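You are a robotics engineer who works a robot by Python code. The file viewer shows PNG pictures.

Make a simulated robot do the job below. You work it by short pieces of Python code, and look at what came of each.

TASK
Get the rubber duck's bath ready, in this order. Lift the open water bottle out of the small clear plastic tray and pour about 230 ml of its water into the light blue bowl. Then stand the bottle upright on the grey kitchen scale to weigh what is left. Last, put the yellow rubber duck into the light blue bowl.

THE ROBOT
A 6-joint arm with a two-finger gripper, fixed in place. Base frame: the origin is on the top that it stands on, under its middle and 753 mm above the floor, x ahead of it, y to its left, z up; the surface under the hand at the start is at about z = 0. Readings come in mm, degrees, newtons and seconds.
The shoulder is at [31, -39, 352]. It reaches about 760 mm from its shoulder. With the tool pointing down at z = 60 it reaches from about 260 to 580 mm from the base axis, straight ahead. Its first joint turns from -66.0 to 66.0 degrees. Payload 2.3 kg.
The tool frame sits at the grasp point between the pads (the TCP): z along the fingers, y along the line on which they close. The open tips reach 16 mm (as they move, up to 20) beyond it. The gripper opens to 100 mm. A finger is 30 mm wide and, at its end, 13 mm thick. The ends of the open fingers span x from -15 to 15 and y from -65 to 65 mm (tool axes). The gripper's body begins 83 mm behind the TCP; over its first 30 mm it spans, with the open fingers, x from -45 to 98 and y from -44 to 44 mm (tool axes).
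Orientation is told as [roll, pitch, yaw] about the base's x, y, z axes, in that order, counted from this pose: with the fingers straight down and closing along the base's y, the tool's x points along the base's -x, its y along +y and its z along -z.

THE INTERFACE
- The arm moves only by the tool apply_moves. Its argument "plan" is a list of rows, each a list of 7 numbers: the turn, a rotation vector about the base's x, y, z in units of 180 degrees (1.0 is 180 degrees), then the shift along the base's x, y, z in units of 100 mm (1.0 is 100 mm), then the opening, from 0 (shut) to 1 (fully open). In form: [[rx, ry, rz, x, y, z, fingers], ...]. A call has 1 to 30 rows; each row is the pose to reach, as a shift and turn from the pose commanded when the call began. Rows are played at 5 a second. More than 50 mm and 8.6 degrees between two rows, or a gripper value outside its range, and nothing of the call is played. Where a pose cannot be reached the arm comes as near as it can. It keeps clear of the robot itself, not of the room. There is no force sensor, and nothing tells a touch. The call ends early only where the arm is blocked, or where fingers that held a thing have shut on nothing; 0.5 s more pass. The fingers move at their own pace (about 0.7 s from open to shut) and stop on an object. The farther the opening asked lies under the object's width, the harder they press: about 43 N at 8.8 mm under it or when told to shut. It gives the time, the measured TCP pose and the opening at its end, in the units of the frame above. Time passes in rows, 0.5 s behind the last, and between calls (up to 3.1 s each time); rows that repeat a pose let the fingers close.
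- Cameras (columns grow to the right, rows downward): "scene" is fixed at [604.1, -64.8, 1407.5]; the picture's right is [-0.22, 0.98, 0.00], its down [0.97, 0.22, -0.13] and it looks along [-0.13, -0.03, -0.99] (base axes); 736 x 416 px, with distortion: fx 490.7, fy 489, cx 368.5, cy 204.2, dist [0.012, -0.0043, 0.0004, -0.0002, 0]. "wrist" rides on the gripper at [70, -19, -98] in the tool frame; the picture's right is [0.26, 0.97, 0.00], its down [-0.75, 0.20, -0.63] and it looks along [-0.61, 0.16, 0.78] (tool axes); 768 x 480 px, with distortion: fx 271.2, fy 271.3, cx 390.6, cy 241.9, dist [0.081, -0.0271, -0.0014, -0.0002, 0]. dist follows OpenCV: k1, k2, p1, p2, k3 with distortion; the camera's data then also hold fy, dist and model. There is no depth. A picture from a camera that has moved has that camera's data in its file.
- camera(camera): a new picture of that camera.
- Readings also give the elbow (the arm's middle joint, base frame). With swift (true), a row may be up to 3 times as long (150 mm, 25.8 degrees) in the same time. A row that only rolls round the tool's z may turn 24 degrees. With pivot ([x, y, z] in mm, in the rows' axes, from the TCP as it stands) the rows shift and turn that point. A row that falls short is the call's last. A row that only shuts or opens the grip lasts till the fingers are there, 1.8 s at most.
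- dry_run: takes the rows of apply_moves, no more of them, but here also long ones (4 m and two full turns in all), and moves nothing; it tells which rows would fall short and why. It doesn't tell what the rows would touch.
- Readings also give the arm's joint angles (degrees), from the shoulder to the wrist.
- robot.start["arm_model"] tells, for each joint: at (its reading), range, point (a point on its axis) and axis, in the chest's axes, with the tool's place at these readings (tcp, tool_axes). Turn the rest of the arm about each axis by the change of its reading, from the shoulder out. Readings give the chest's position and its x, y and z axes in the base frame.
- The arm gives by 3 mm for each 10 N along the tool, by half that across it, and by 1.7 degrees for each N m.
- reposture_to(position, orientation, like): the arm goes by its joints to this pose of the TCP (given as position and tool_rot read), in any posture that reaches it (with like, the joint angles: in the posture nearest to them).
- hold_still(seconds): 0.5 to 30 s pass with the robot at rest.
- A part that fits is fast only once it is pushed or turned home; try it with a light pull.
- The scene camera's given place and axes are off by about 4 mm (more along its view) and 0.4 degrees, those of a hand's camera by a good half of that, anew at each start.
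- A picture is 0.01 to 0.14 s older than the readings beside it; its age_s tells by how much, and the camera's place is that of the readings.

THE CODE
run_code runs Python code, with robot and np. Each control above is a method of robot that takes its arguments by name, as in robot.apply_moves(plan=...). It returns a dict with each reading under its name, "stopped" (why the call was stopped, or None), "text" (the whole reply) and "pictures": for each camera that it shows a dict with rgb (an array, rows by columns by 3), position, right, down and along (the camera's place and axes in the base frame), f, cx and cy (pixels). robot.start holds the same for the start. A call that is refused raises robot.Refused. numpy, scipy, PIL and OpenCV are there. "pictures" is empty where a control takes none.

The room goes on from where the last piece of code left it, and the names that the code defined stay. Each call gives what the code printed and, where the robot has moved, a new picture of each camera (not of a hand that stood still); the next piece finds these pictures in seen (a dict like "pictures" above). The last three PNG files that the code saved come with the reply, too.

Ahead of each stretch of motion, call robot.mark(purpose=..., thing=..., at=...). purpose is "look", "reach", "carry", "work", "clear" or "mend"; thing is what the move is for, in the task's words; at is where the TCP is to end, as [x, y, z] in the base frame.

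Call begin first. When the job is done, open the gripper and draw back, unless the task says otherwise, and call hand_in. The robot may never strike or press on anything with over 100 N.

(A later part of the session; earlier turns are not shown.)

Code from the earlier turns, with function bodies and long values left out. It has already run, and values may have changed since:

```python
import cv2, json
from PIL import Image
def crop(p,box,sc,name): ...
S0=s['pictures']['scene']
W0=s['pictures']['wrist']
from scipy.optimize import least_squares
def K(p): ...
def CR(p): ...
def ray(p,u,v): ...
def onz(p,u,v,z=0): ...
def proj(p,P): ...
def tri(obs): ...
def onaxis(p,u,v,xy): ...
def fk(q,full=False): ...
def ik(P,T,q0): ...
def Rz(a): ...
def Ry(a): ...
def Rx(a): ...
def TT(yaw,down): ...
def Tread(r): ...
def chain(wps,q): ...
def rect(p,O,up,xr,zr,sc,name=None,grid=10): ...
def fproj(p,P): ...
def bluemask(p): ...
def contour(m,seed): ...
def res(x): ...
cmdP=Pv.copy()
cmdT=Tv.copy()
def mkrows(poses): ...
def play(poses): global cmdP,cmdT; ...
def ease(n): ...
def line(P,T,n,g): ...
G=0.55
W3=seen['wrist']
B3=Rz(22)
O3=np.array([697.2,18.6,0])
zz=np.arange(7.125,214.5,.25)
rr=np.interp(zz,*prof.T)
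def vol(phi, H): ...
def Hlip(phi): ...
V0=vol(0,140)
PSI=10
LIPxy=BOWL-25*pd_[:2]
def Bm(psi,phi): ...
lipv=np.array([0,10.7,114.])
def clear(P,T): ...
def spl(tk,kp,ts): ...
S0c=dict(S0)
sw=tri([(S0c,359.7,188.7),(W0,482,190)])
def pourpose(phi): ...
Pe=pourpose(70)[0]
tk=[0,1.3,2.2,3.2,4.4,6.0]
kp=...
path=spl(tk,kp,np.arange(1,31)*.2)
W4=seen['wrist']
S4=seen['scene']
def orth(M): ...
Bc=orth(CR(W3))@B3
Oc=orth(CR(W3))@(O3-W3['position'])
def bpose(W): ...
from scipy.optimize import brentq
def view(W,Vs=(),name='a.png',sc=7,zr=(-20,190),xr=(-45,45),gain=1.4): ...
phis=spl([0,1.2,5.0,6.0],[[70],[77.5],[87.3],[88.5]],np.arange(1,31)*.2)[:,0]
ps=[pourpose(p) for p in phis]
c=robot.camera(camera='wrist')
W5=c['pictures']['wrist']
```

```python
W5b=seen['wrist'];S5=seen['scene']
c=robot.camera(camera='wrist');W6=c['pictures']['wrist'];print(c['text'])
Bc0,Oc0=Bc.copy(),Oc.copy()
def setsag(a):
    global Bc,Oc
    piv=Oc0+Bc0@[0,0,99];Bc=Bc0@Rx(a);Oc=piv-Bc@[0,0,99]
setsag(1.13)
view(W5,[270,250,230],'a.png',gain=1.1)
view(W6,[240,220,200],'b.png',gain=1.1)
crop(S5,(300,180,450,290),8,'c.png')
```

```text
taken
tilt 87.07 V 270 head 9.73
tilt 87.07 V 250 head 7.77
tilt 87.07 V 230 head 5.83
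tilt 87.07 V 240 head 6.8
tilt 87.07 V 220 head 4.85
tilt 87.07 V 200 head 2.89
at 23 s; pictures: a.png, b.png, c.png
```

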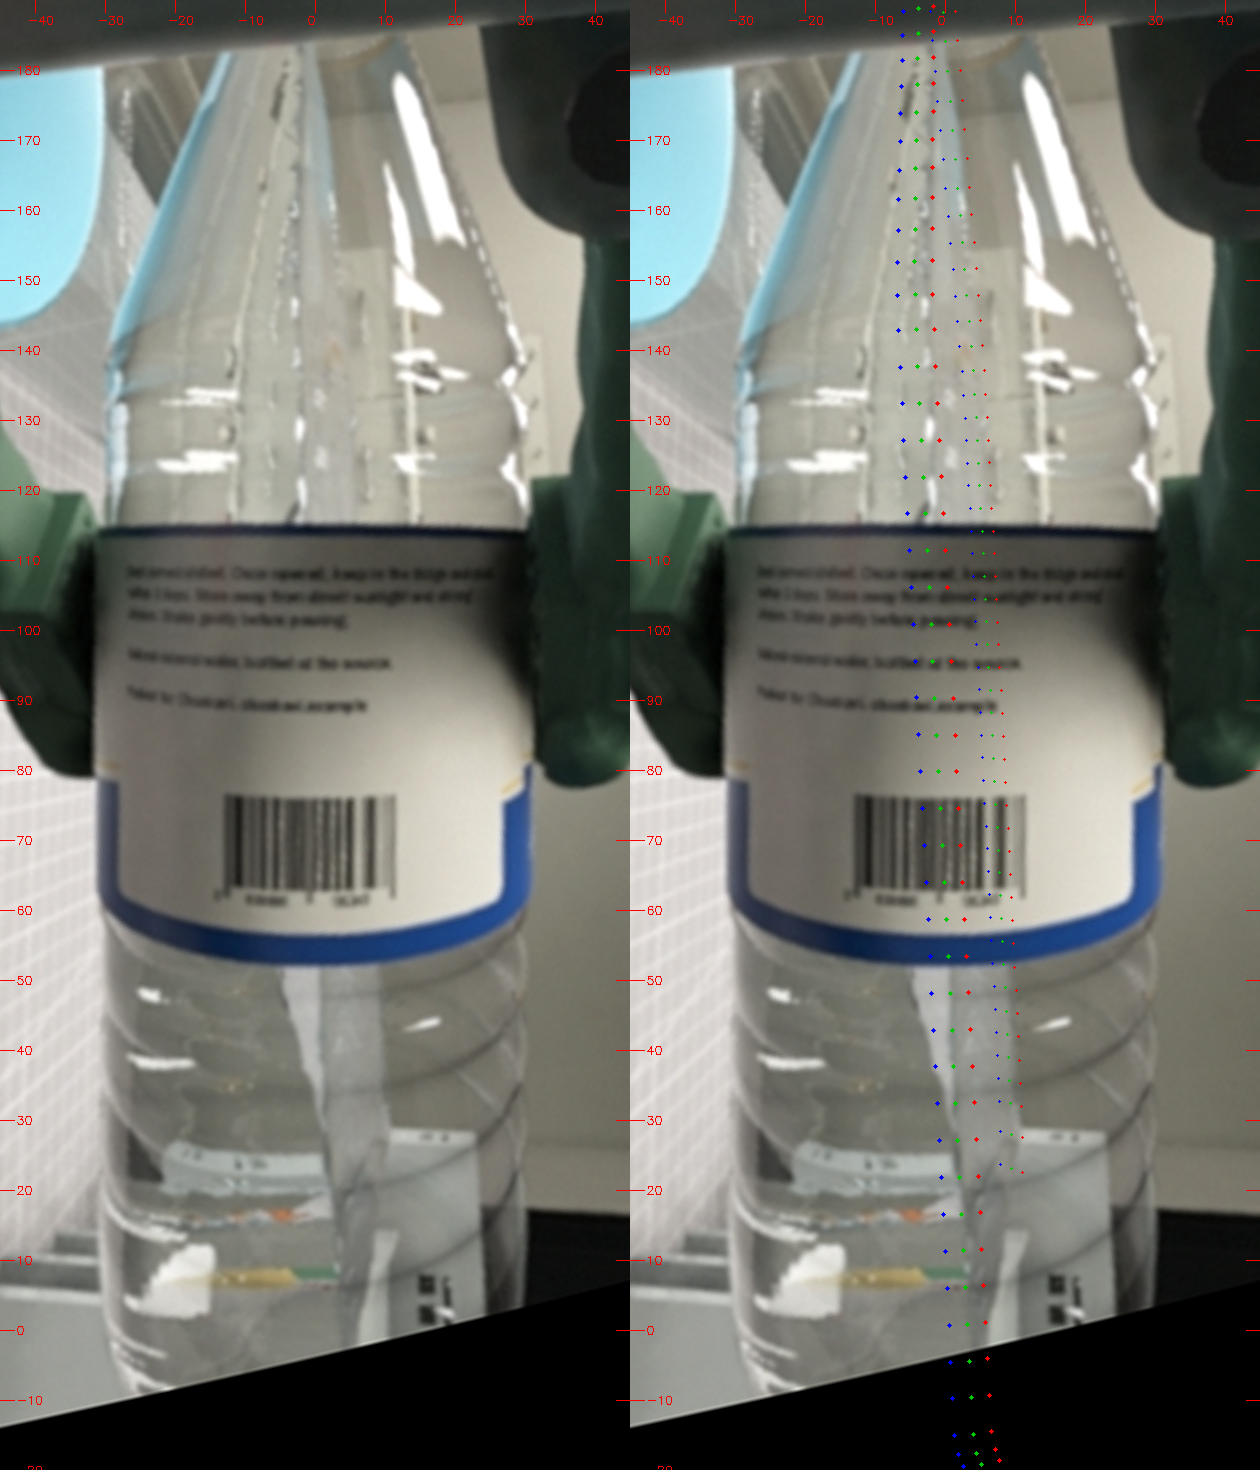

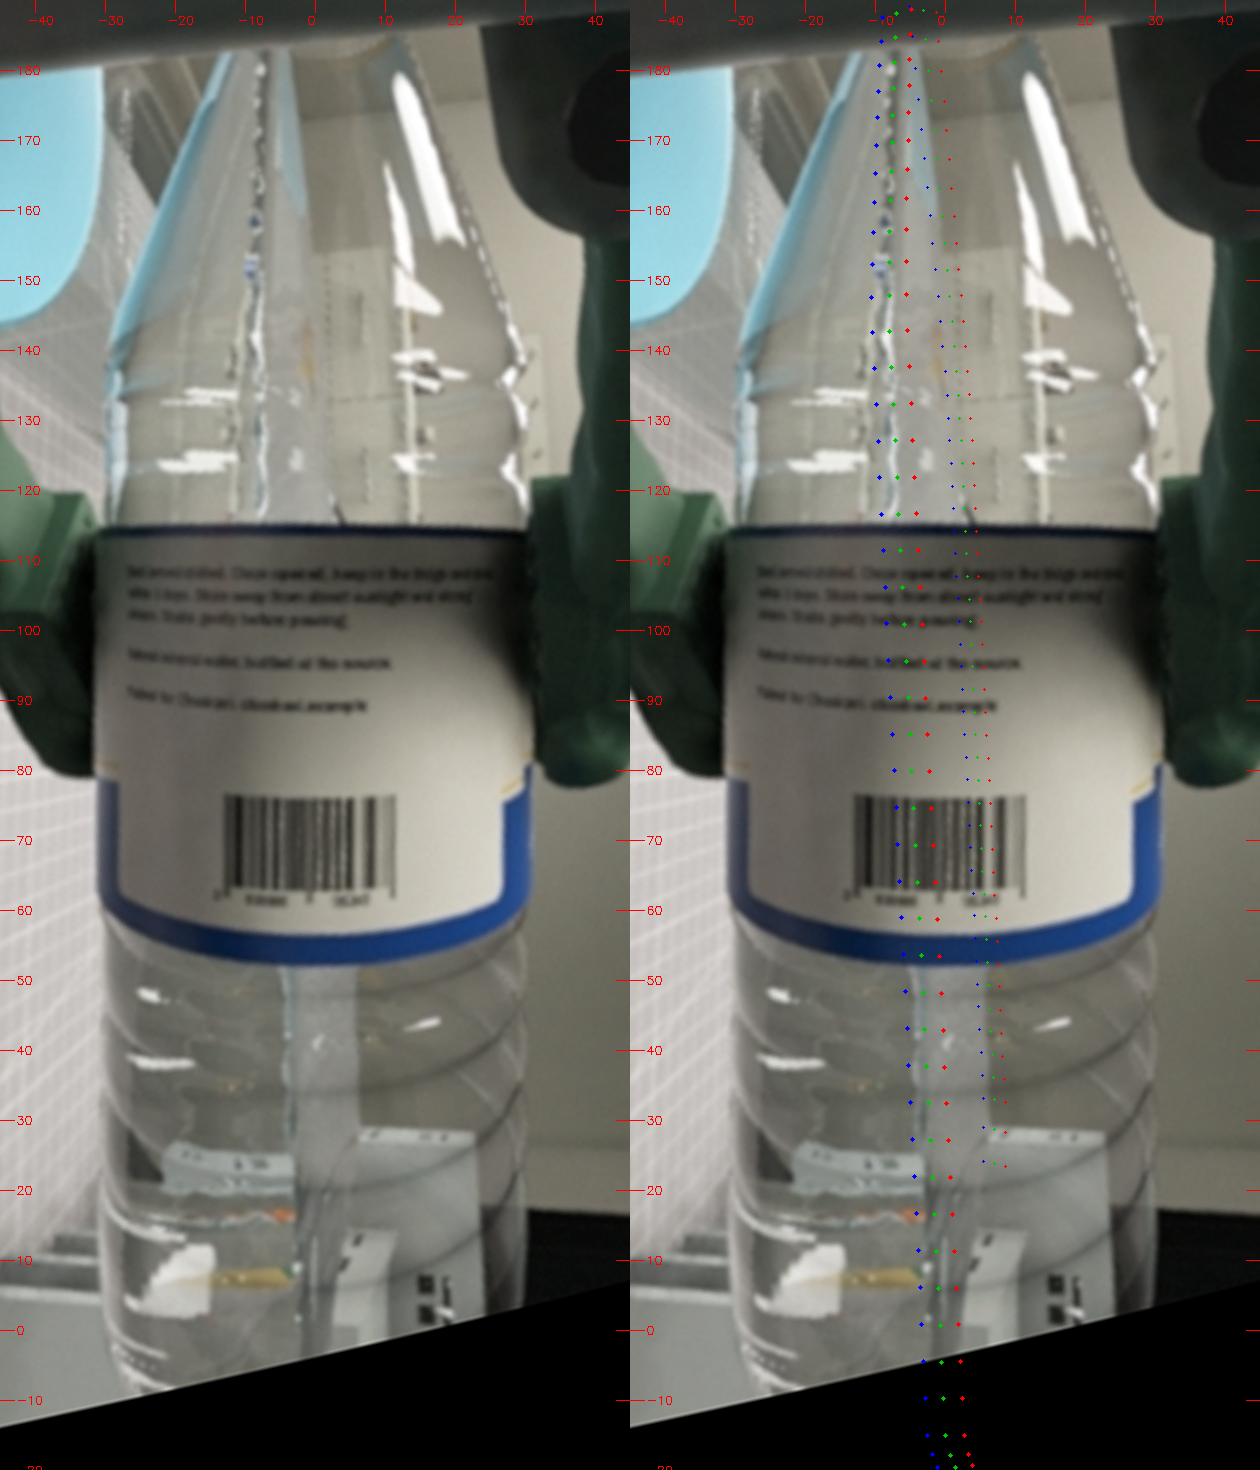

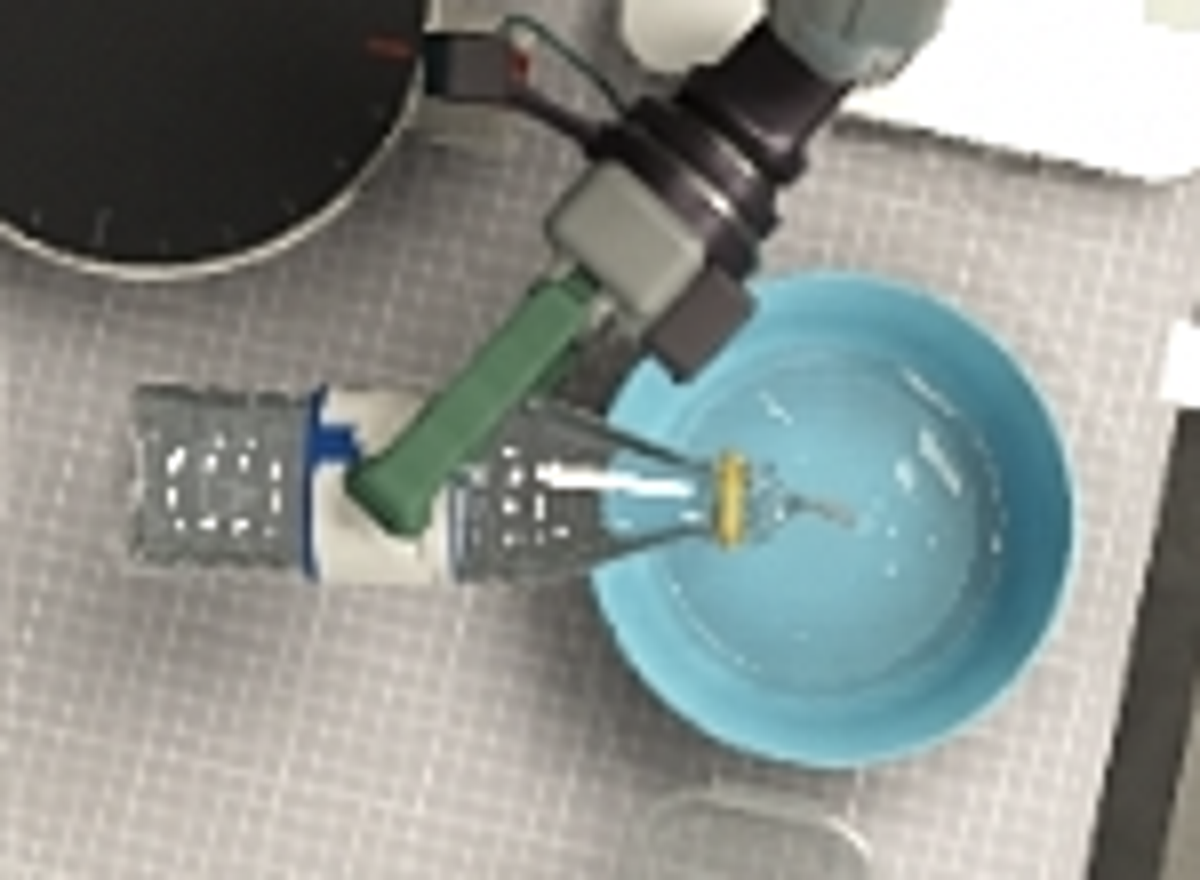

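```python
from scipy.interpolate import RegularGridInterpolator
pg=np.arange(66,98,1.);hg=np.arange(-45,25,1.)
VT=np.array([[vol(p,Hlip(p)+h) for h in hg] for p in pg])
hq=np.linspace(0,21,85)
def weir(h):
    y=np.linspace(0,h,101);y=(y[1:]+y[:-1])/2
    return np.sum(2*np.sqrt(np.maximum(21.4*y-y*y,0))*np.sqrt(2*9810*(h-y)))*h/100/1000
Qq=np.array([weir(h) for h in hq])
def sim(tc,pc,Cd,h0,tend,V=V0,t0=13.):
    ts=np.arange(t0,tend,.04);ph=np.interp(ts-.25,tc,pc)-1.43;out=[]
    for p in ph:
        i=int(p-66);f=p-66-i;h=np.interp(V,VT[i]*(1-f)+VT[i+1]*f,hg)-h0
        V-=.04*Cd*np.interp(h,hq,Qq);out.append(V)
    return ts,np.array(out)
tc=13+np.arange(31)*.2;pc=np.r_[70,phis]
ft=least_squares(lambda x:np.r_[(np.interp([19.65,23.1],*sim(tc,pc,x[0],x[1],24))-[255,213])/3,(x[0]-.6)/.15,x[1]/1.],[.6,0.1],diff_step=1e-2)
print(ft.x,ft.fun)
def prof2(pk,nh):
    return np.r_[88.5+(pk-88.5)*ease(nh)**.6,pk+(79-pk)*ease(6)]
def final(pk,nh,x=ft.x):
    p2=prof2(pk,nh);return sim(np.r_[tc,26.3+np.arange(len(p2)+1)*.2],np.r_[pc,88.5,p2],x[0],x[1],34)[1][-1]
pk=brentq(lambda p:final(p,22)-(V0-229),90,97,xtol=.02);print('peak',pk,[final(pk,22,x) for x in ([.6,0],[.7,0],[.6,-.7],[.75,.7])])
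p2=prof2(pk,22);ps=[pourpose(p) for p in p2]
print(np.min([clear(P,T) for P,T,g in ps],0))
robot.mark(purpose="work",thing="pour water from the bottle into the light blue bowl",at=ps[-1][0].round(1).tolist())
r=play(ps)
W7=robot.camera(camera='wrist')['pictures']['wrist']
view(W7,[145,130,115],'a.png',gain=1.1)
```

```text
[ 0.65 -0.37] [-0.01  0.12  0.3  -0.37]
peak 93.74874947629569 [np.float64(135.6399764395131), np.float64(129.88104409646448), np.float64(128.61447533755506), np.float64(134.46071623428293)]
[70. 33. 63. 10.]
29.2 [542.5, -119.0, 116.5] [-82.7, -8.4, 59.2] 60.0 [2.3, 78.1, 0.0, 105.2, 27.0, -85.8, -80.0] None cmd [ 541.13 -118.34  116.73] [-82.88  -8.4   59.48] []
tilt 77.56 V 145 head -24.61
tilt 77.56 V 130 head -26.52
tilt 77.56 V 115 head -28.49
at 29 s; pictures: scene, wrist, a.png
```

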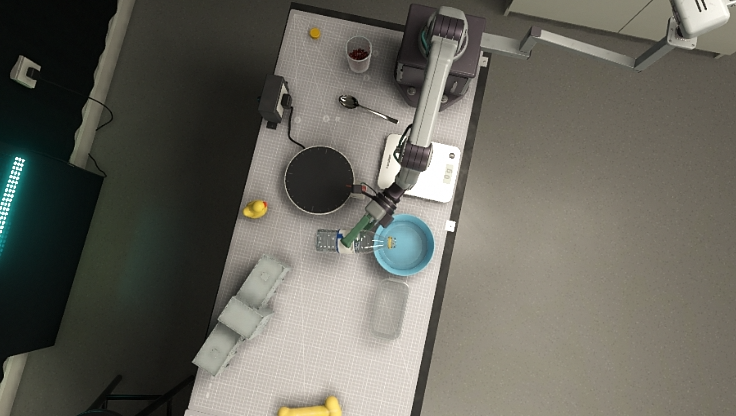

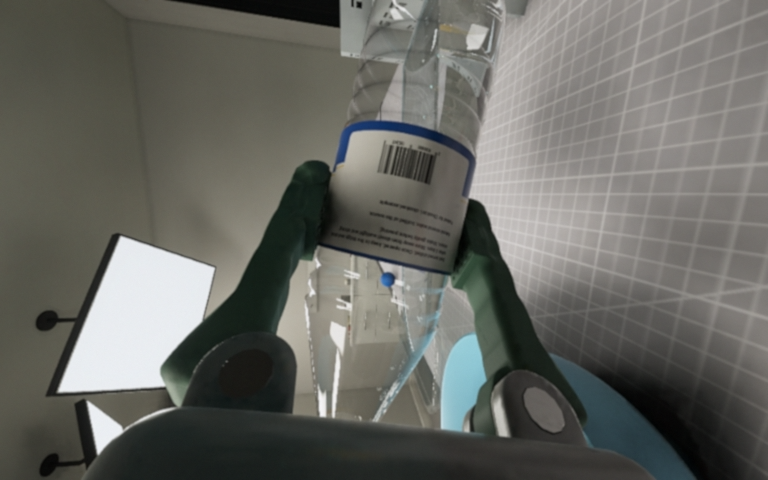

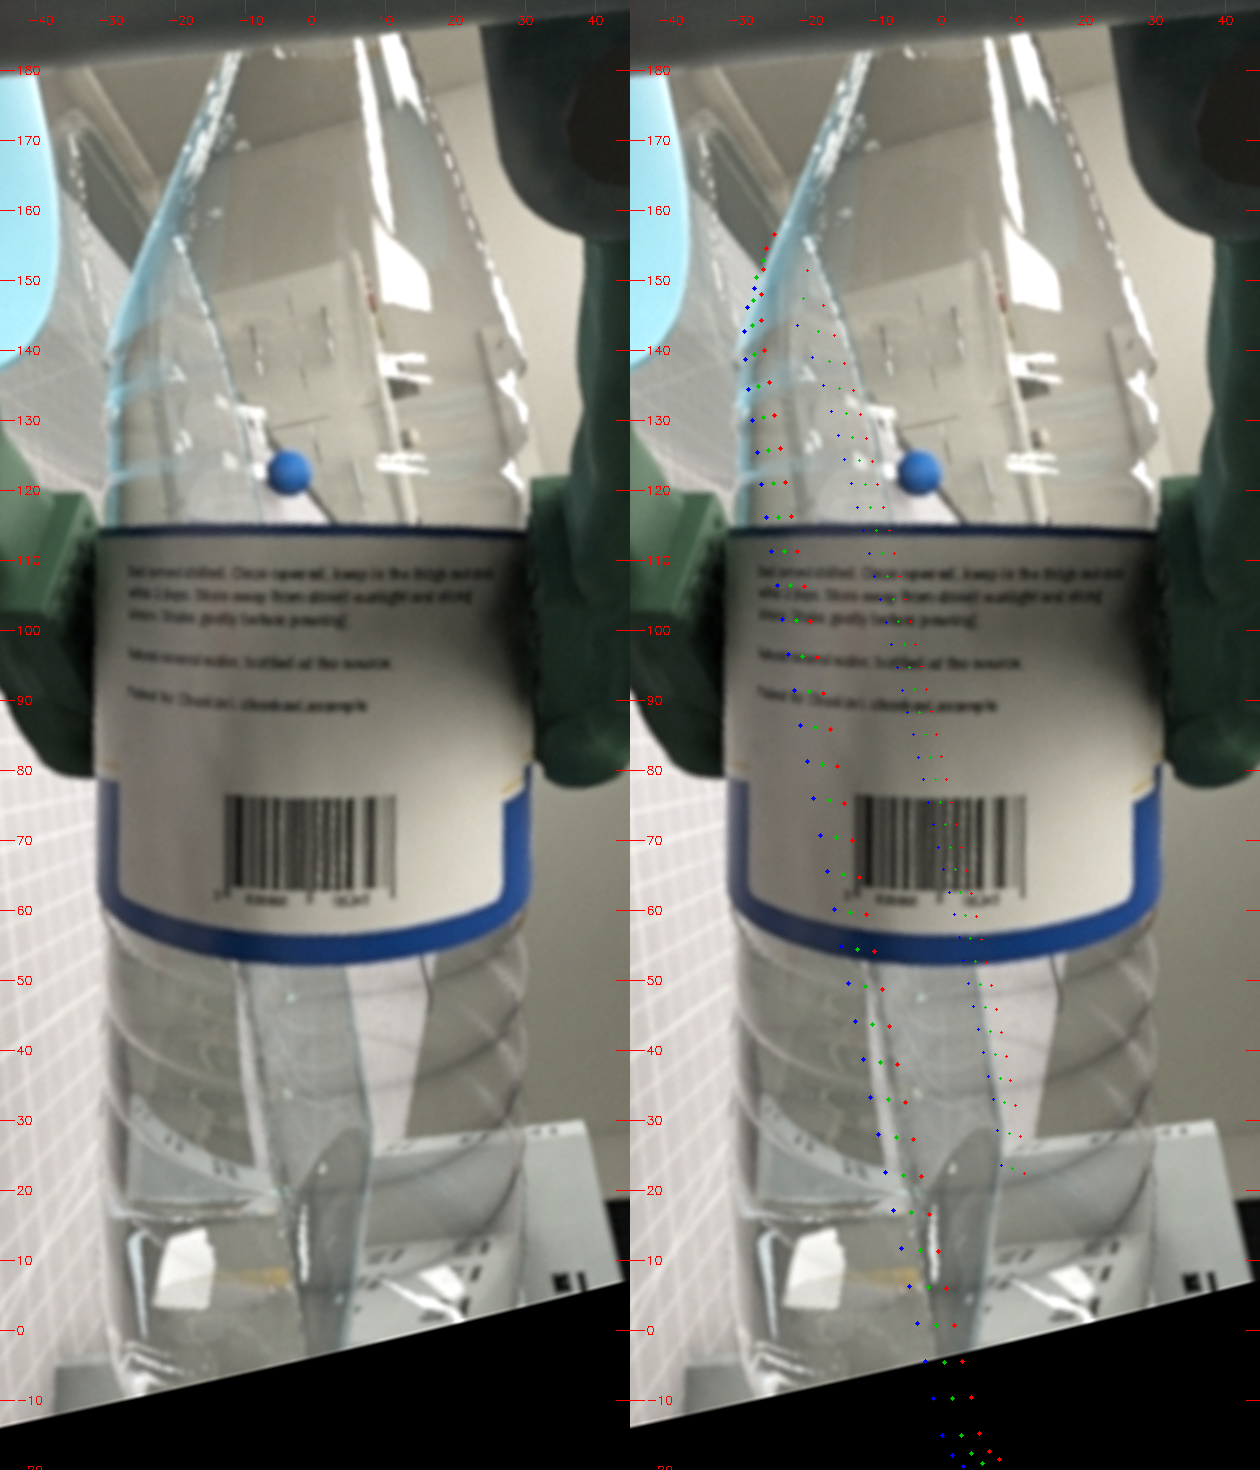

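```python
print('model left',sim(np.r_[tc,23.1+np.arange(len(p2)+1)*.2],np.r_[pc,88.5,p2],*ft.x,31)[1][-1])
W8=robot.camera(camera='wrist')['pictures']['wrist'];S8=robot.camera(camera='scene')['pictures']['scene']
view(W8,[145,130,115],'a.png',gain=1.1)
crop(S8,(300,180,450,290),8,'c.png')
```

```text
model left 131.19327323086128
tilt 77.6 V 145 head -24.52
tilt 77.6 V 130 head -26.42
tilt 77.6 V 115 head -28.4
at 30 s; pictures: a.png, c.png
```

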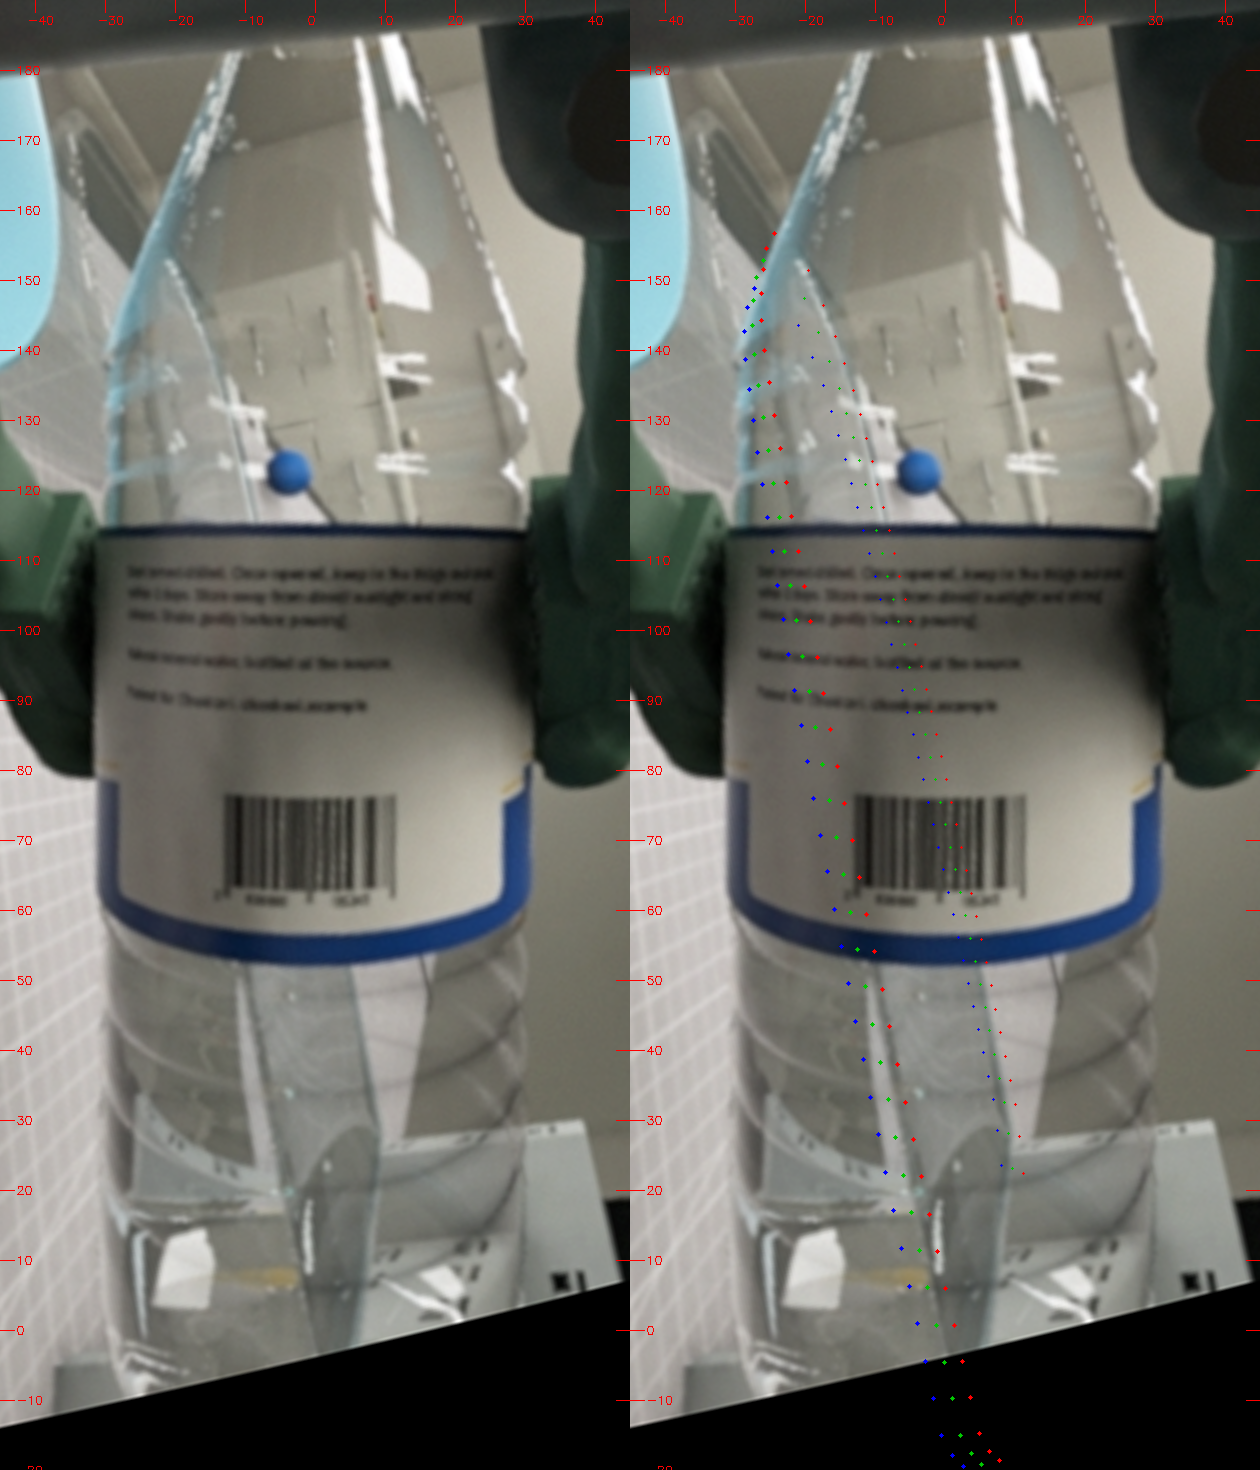

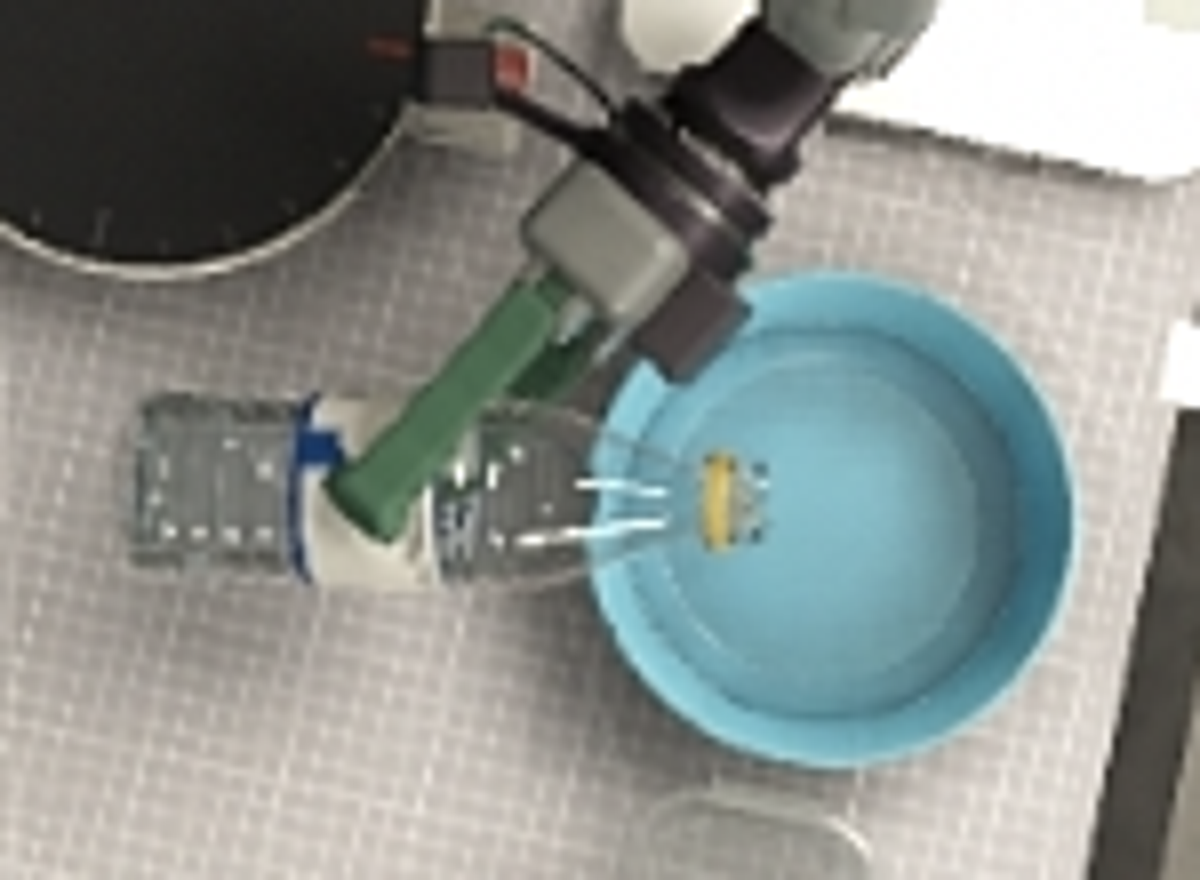

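```python
def top(p,xr,yr,z,sc):
    xs=np.arange(xr[0],xr[1],1/sc);ys=np.arange(yr[0],yr[1],1/sc);Y,X=np.meshgrid(ys,xs)
    uv=fproj(p,np.stack([X,Y,X*0+z],-1)).astype(np.float32)
    im=cv2.remap(p['rgb'],uv[...,0],uv[...,1],cv2.INTER_CUBIC)
    for x in range(xr[0],xr[1],20):
        for y in range(yr[0],yr[1],20): cv2.circle(im,(int((y-yr[0])*sc),int((x-xr[0])*sc)),1,(255,0,0),-1)
        cv2.putText(im,str(x),(2,int((x-xr[0])*sc)+4),0,.35,(255,0,0),1)
    for y in range(yr[0],yr[1],20): cv2.putText(im,str(y),(int((y-yr[0])*sc)-10,10),0,.35,(255,0,0),1)
    return im
Image.fromarray(np.hstack([top(p,(180,400),(-120,140),20,3) for p in (S0c,W0)])).save('a.png')
print(tri([(S0c,340+559/5-.5,120+179/5-.5),(W0,663,134)]))
tk=[0,1.3,2.6,3.7,4.9,6.0]
kp=np.array([[*cmdP,PSI,79],[535,-114,144,12,50],[490,-112,178,24,16],[405,-75,186,44,1.5],[315,-18,172,64,0],[290,0,140,70,0]])
path=spl(tk,kp,np.arange(1,31)*.2)
ps=[(k[:3],Bm(k[3],k[4])@TT(0,40),G) for k in path]
q=r['joint angles']
for k,(P,T,g) in zip(path,ps):
    q,e=ik(P,T,q);print(k.round(1),clear(P,T),q.round(0))
print(robot.dry_run(plan=mkrows(ps))['text'])
```

```text
(array([233.24, 101.19,  19.81]), [0.4, 0.4])
[ 541.  -118.1  117.9   10.1   77.8] [69. 35. 64. 17.] [  2.  78.   0. 106.  27. -85. -79.]
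[ 540.5 -117.5  120.9   10.2   74.5] [67. 40. 66. 23.] [  3.  76.   0. 108.  26. -83. -77.]
[ 539.7 -116.7  125.3   10.5   69.8] [64. 46. 70. 28.] [  3.  73.   0. 110.  24. -80. -73.]
[ 538.6 -115.8  130.6   10.8   64.1] [62. 53. 75. 35.] [  4.  69.   0. 113.  22. -75. -69.]
[ 537.3 -115.   136.2   11.3   58.2] [60. 58. 81. 41.] [  5.  66.   0. 115.  19. -71. -64.]
[ 535.8 -114.3  141.6   11.7   52.5] [59. 62. 87. 44.] [  7.  62.   0. 117.  15. -66. -60.]
[ 533.9 -113.8  146.5   12.3   47.5] [59. 64. 93. 45.] [  8.  60.   0. 118.  11. -62. -55.]
[ 530.  -113.5  152.1   13.4   42.1] [ 60.  65. 101.  47.] [ 10.  57.   0. 120.   6. -58. -50.]
[ 524.3 -113.3  158.3   15.    36.3] [ 62.  63. 109.  51.] [ 13.  54.   0. 121.  -1. -53. -44.]
[ 517.1 -113.1  164.5   16.9   30.5] [ 65.  60. 118.  58.] [ 16.  51.   0. 122. -10. -49. -36.]
[ 508.7 -112.9  170.2   19.1   25. ] [ 69.  55. 127.  66.] [ 19.  48.   0. 123. -21. -46. -27.]
[ 499.6 -112.5  174.8   21.5   20. ] [ 72.  49. 135.  74.] [ 21.  47.   0. 123. -32. -44. -19.]
[ 490. -112.  178.   24.   16.] [ 75.  45. 141.  80.] [ 24.  45.   0. 123. -42. -43. -11.]
[ 478.4 -109.5  180.2   26.9   12.5] [ 78.  40. 146.  85.] [ 26.  45.   0. 123. -52. -43.  -4.]
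[ 463.7 -104.   182.2   30.4    9. ] [ 80.  36. 150.  91.] [ 28.  44.   0. 123. -61. -43.   3.]
[447.1 -96.5 183.9  34.3   6. ] [ 83.  34. 155.  98.] [ 30.  43.   0. 124. -70. -45.   8.]
[429.7 -87.8 185.2  38.3   3.5] [ 85.  35. 158. 106.] [ 32.  43.   0. 125. -78. -46.  11.]
[412.9 -79.1 185.9  42.2   1.9] [ 87.  38. 160. 115.] [ 33.  42.   0. 126. -83. -48.  13.]
[397.1 -70.8 185.9  45.8   1.3] [ 87.  44. 160. 117.] [ 34.  42.   0. 128. -87. -49.  12.]
[380.  -60.8 184.8  49.6   0.9] [ 86.  50. 160. 115.] [ 34.  41.   0. 130. -90. -49.  10.]
[362.4 -49.8 182.8  53.5   0.5] [ 84.  59. 158. 114.] [ 34.  41.   0. 132. -93. -50.   8.]
[345.5 -38.8 180.1  57.2   0.3] [ 81.  70. 156. 114.] [ 35.  42.   0. 134. -95. -50.   5.]
[330.6 -28.8 177.   60.5   0.1] [ 78.  80. 153. 115.] [ 34.  42.   0. 136. -96. -50.   2.]
[319.1 -20.9 173.7  63.1   0. ] [ 75.  89. 149. 116.] [ 34.  43.   0. 138. -97. -50.  -0.]
[311.6 -15.6 169.9  64.8   0. ] [ 71.  95. 146. 116.] [ 34.  43.   0. 138. -97. -50.  -2.]
[304.9 -10.9 163.5  66.4   0. ] [ 65.  99. 139. 115.] [ 34.  45.   0. 139. -97. -49.  -5.]
[299.1  -6.6 155.7  67.8   0. ] [ 57. 103. 131. 113.] [ 34.  47.   0. 139. -96. -49.  -8.]
[294.3  -3.2 148.1  69.    0. ] [ 50. 107. 124. 111.] [ 34.  49.   0. 139. -96. -49. -11.]
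[291.1  -0.8 142.3  69.7   0. ] [ 44. 110. 118. 110.] [ 33.  50.   0. 139. -95. -48. -12.]
[290.   0. 140.  70.   0.] [ 42. 111. 116. 110.] [ 33.  51.   0. 139. -95. -48. -13.]
every row is in reach
at 30 s; pictures: scene, wrist, a.png
```

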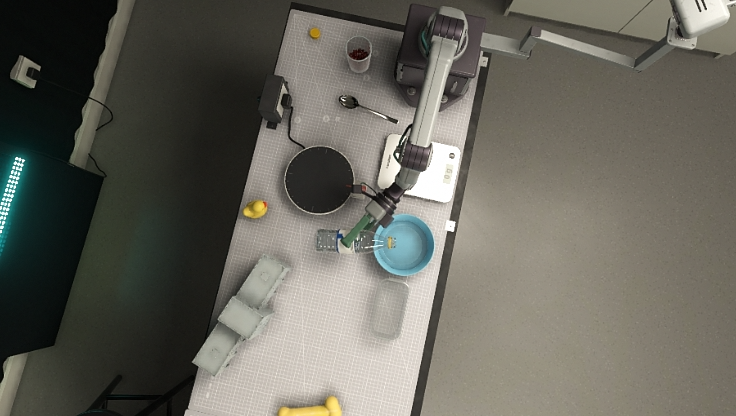

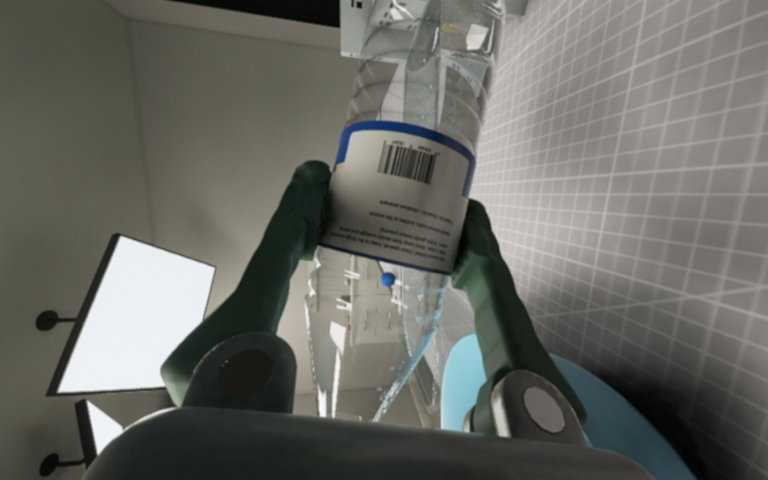

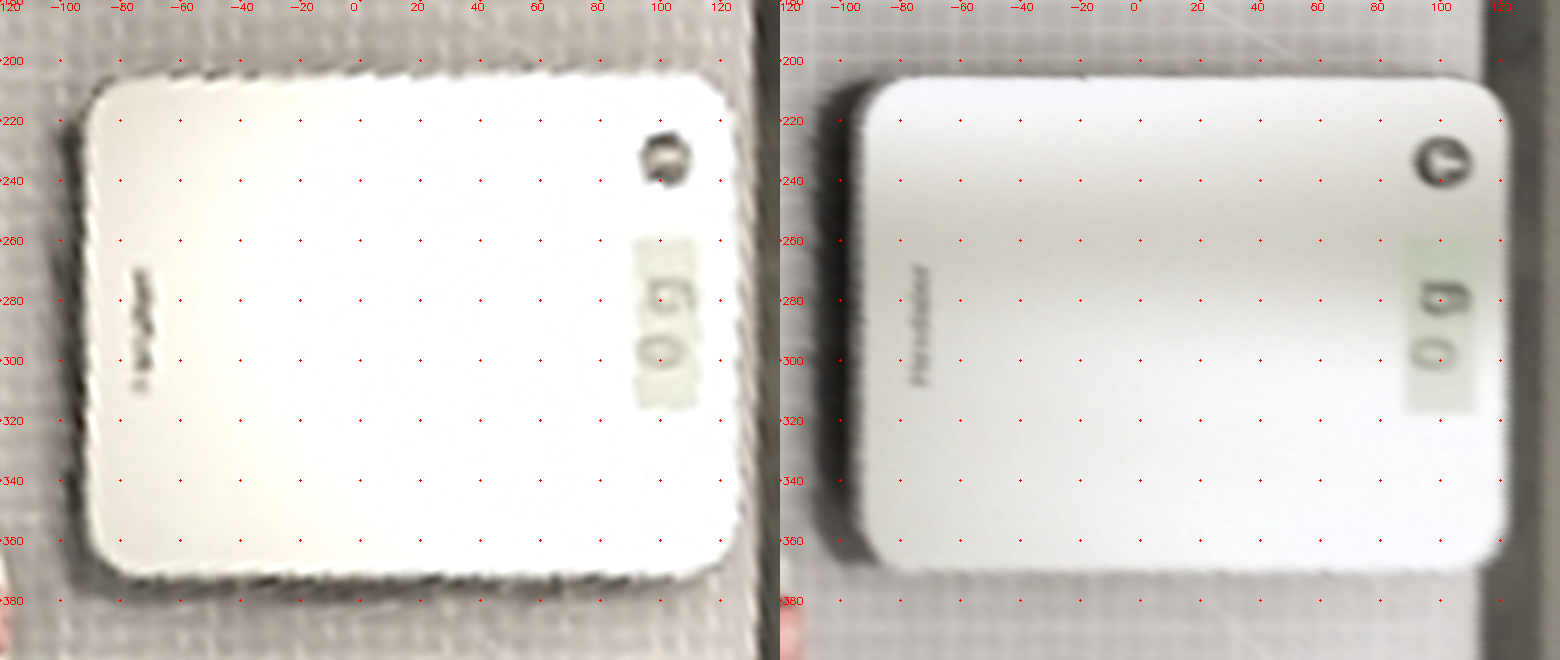

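```python
kp=np.array([[*cmdP,PSI,79],[535,-114,144,12,50],[490,-112,178,24,16],[405,-75,186,44,2],[315,-16,170,64,1.1],[290,4,132,70,1.1]])
path=spl(tk,kp,np.arange(1,31)*.2)
ps=[(k[:3],Bm(k[3],k[4])@TT(0,40),G) for k in path]
robot.mark(purpose="carry",thing="water bottle to the grey kitchen scale",at=[290,4,118])
r=play(ps)
```

```text
35.8 [291.3, 2.2, 131.3] [-1.3, -50.0, 70.8] 60.0 [32.7, 52.8, 0.0, 139.6, -91.2, -48.6, -17.4] None cmd [290.   4. 132.] [ -1.71 -49.99  71.31] []
at 36 s; pictures: scene, wrist
```

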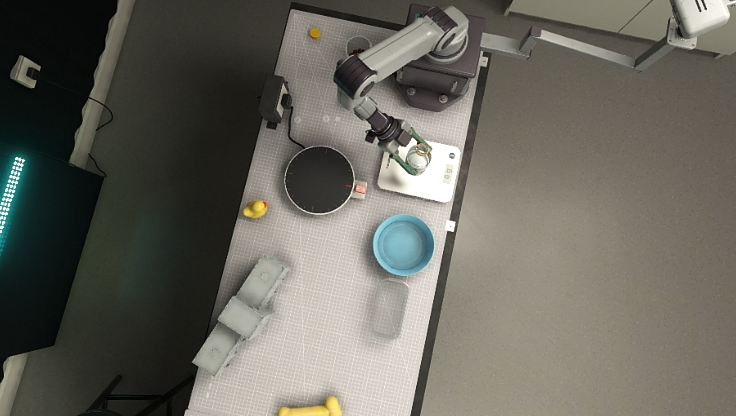

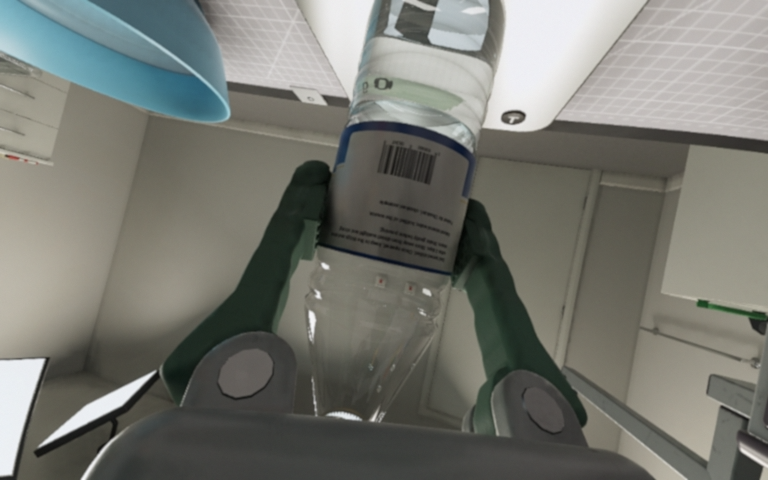

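```python
W9=robot.camera(camera='wrist')['pictures']['wrist']
print(tri([(S0c,340+559/5-.5,120+179/5-.5),(W9,513,117)]),tri([(W0,663,134.3),(W9,513,117)]))
print('edges',[onz(W9,*q,20) for q in [(645,2),(560,112),(297,2),(345,90)]])
B,O=bpose(W9);print(B[:,2]*57.3,O)
W_=dict(W9);W_['rgb']=np.clip(W9['rgb']*1.1,0,255).astype(np.uint8)
rect(W_,O,B[:,2],(-45,45),(-20,190),7,'a.png');print(W9['position'])
```

```text
(array([235.41, 100.92,  22.85]), [1.7, 1.7]) (array([235.39, 101.34,  21.14]), [1.8, 1.8])
edges [array([209.26,  11.51,  20.  ]), array([208.41,  93.77,  20.  ]), array([370.68,  17.88,  20.  ]), array([370.63,  92.37,  20.  ])]
[ 0.36 -0.11 57.3 ] [290.76   5.19  30.81]
[ 266.7 -114.6  141. ]
at 36 s; pictures: a.png
```

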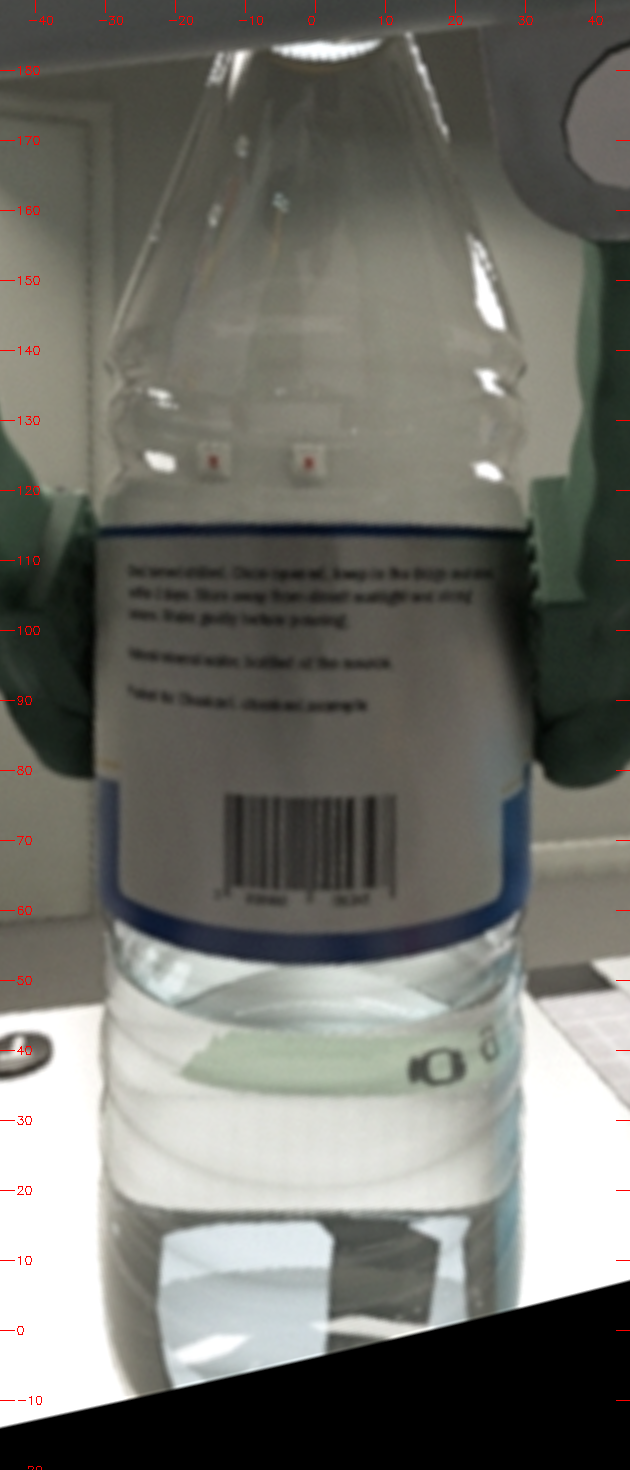

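```python
r=play(line([290,4,118.3],Bm(70,1.3)@TT(0,40),5,G))
S=robot.camera(camera='scene')['pictures']['scene']
Image.fromarray(np.rot90(top(S,(220,360),(60,140),20,6),-1)).save('a.png')
```

```text
37.3 [289.1, 2.8, 117.7] [-2.4, -49.9, 71.7] 60.0 [32.6, 55.6, 0.0, 138.9, -88.6, -48.7, -21.2] None cmd [290.    4.  118.3] [ -2.02 -49.98  71.55] []
at 37 s; pictures: scene, wrist, a.png
```

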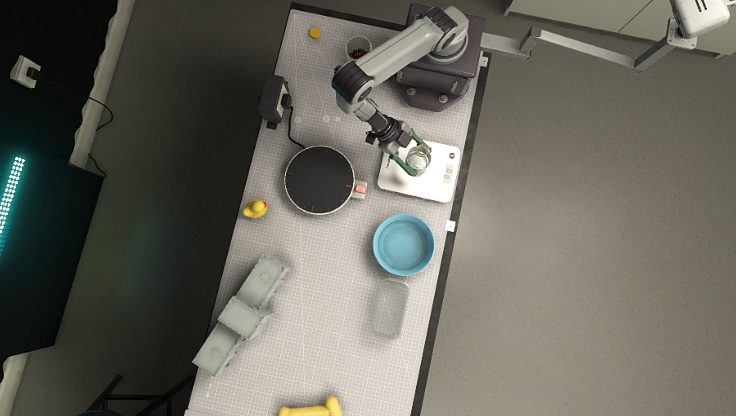

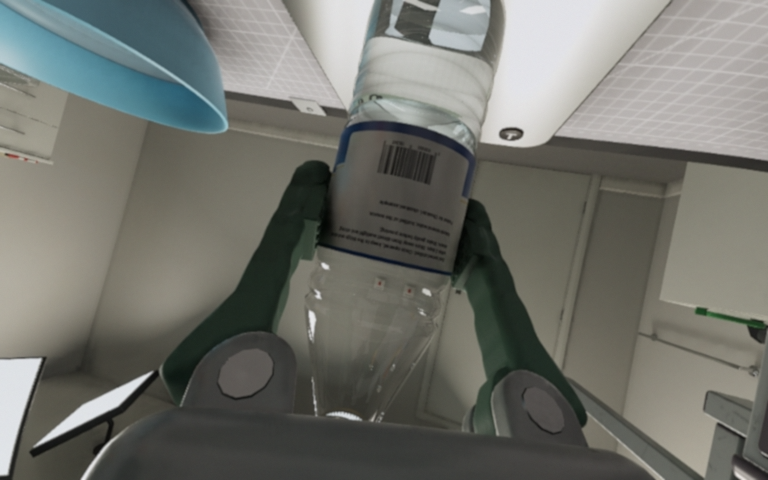

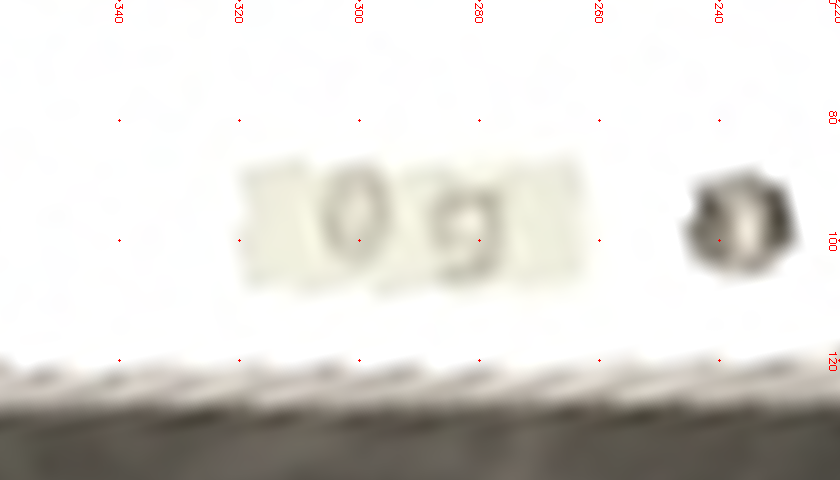

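```python
r=play(line([290,4,115.8],cmdT,2,G))
S=robot.camera(camera='scene')['pictures']['scene']
Image.fromarray(np.rot90(top(S,(220,360),(60,140),20,6),-1)).save('a.png')
```

```text
38.1 [290.2, 4.5, 116.0] [-2.4, -49.9, 71.7] 60.0 [32.5, 56.4, 0.0, 138.6, -88.1, -48.7, -21.8] None cmd [290.    4.  115.8] [ -2.02 -49.98  71.55] []
at 38 s; pictures: scene, wrist, a.png
```

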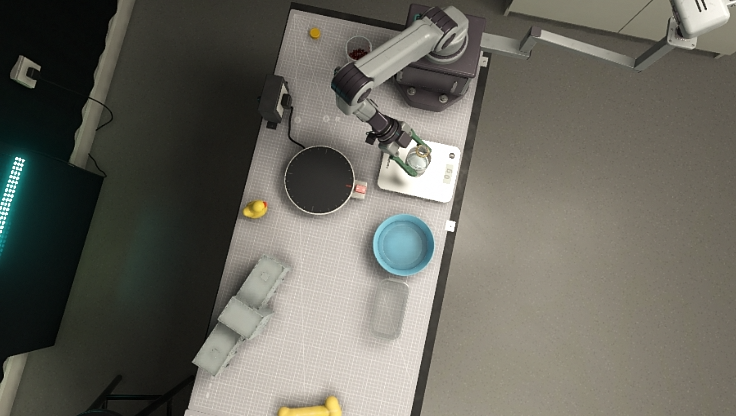

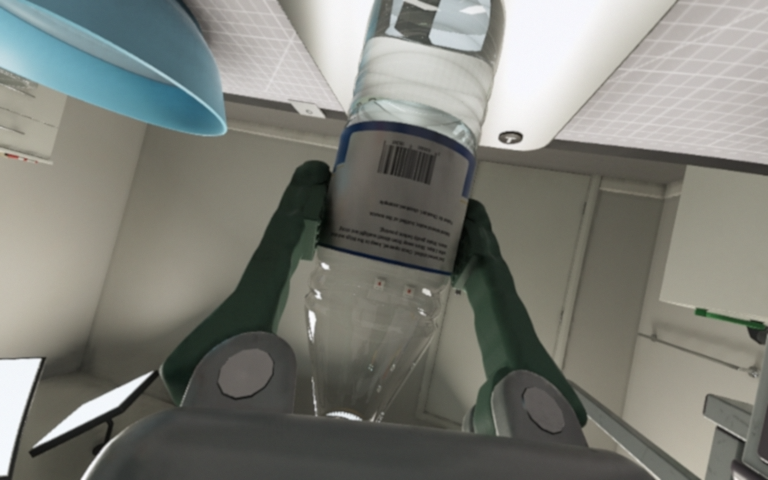

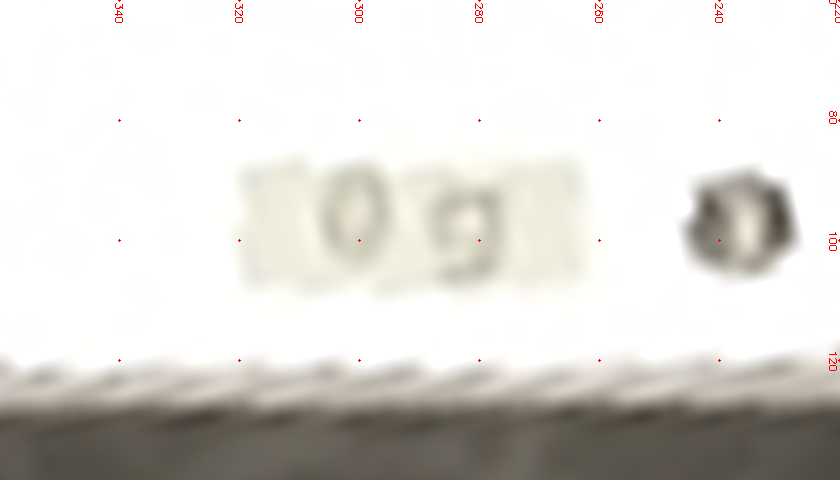

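```python
def disp(n=4,name='a.png'):
    Ss=[robot.camera(camera='scene')['pictures']['scene'] for i in range(n)]
    im=np.mean([top(S,(220,360),(60,140),20,6).astype(float) for S in Ss],0)
    im=np.clip((im-170)*3,0,255).astype(np.uint8);Image.fromarray(np.rot90(im,-1)).save(name)
Image.fromarray(np.rot90(top(seen['scene'],(220,360),(60,140),20,6),-1)).save('b.png')
disp(1)
Image.fromarray(np.hstack([top(p,(450,570),(-470,-350),22,6) for p in (S0c,W0)])).save('c.png')
print('duck head',tri([(S0c,230+400/14-.5,185+300/14-.5),(W0,280+390/8-.5,160+402/8-.5)]))
print('beak',tri([(S0c,230+512/14-.5,185+260/14-.5),(W0,280+485/8-.5,160+375/8-.5)]))
print('tail',tri([(S0c,230+190/14-.5,185+395/14-.5),(W0,280+228/8-.5,160+440/8-.5)]))
```

```text
duck head (array([ 500.86, -401.13,   35.68]), [0.7, 0.7])
beak (array([ 487.8 , -380.78,   35.26]), [1.2, 1.2])
tail (array([ 528.44, -439.44,   27.1 ]), [0.9, 0.9])
at 38 s; pictures: b.png, a.png, c.png
```

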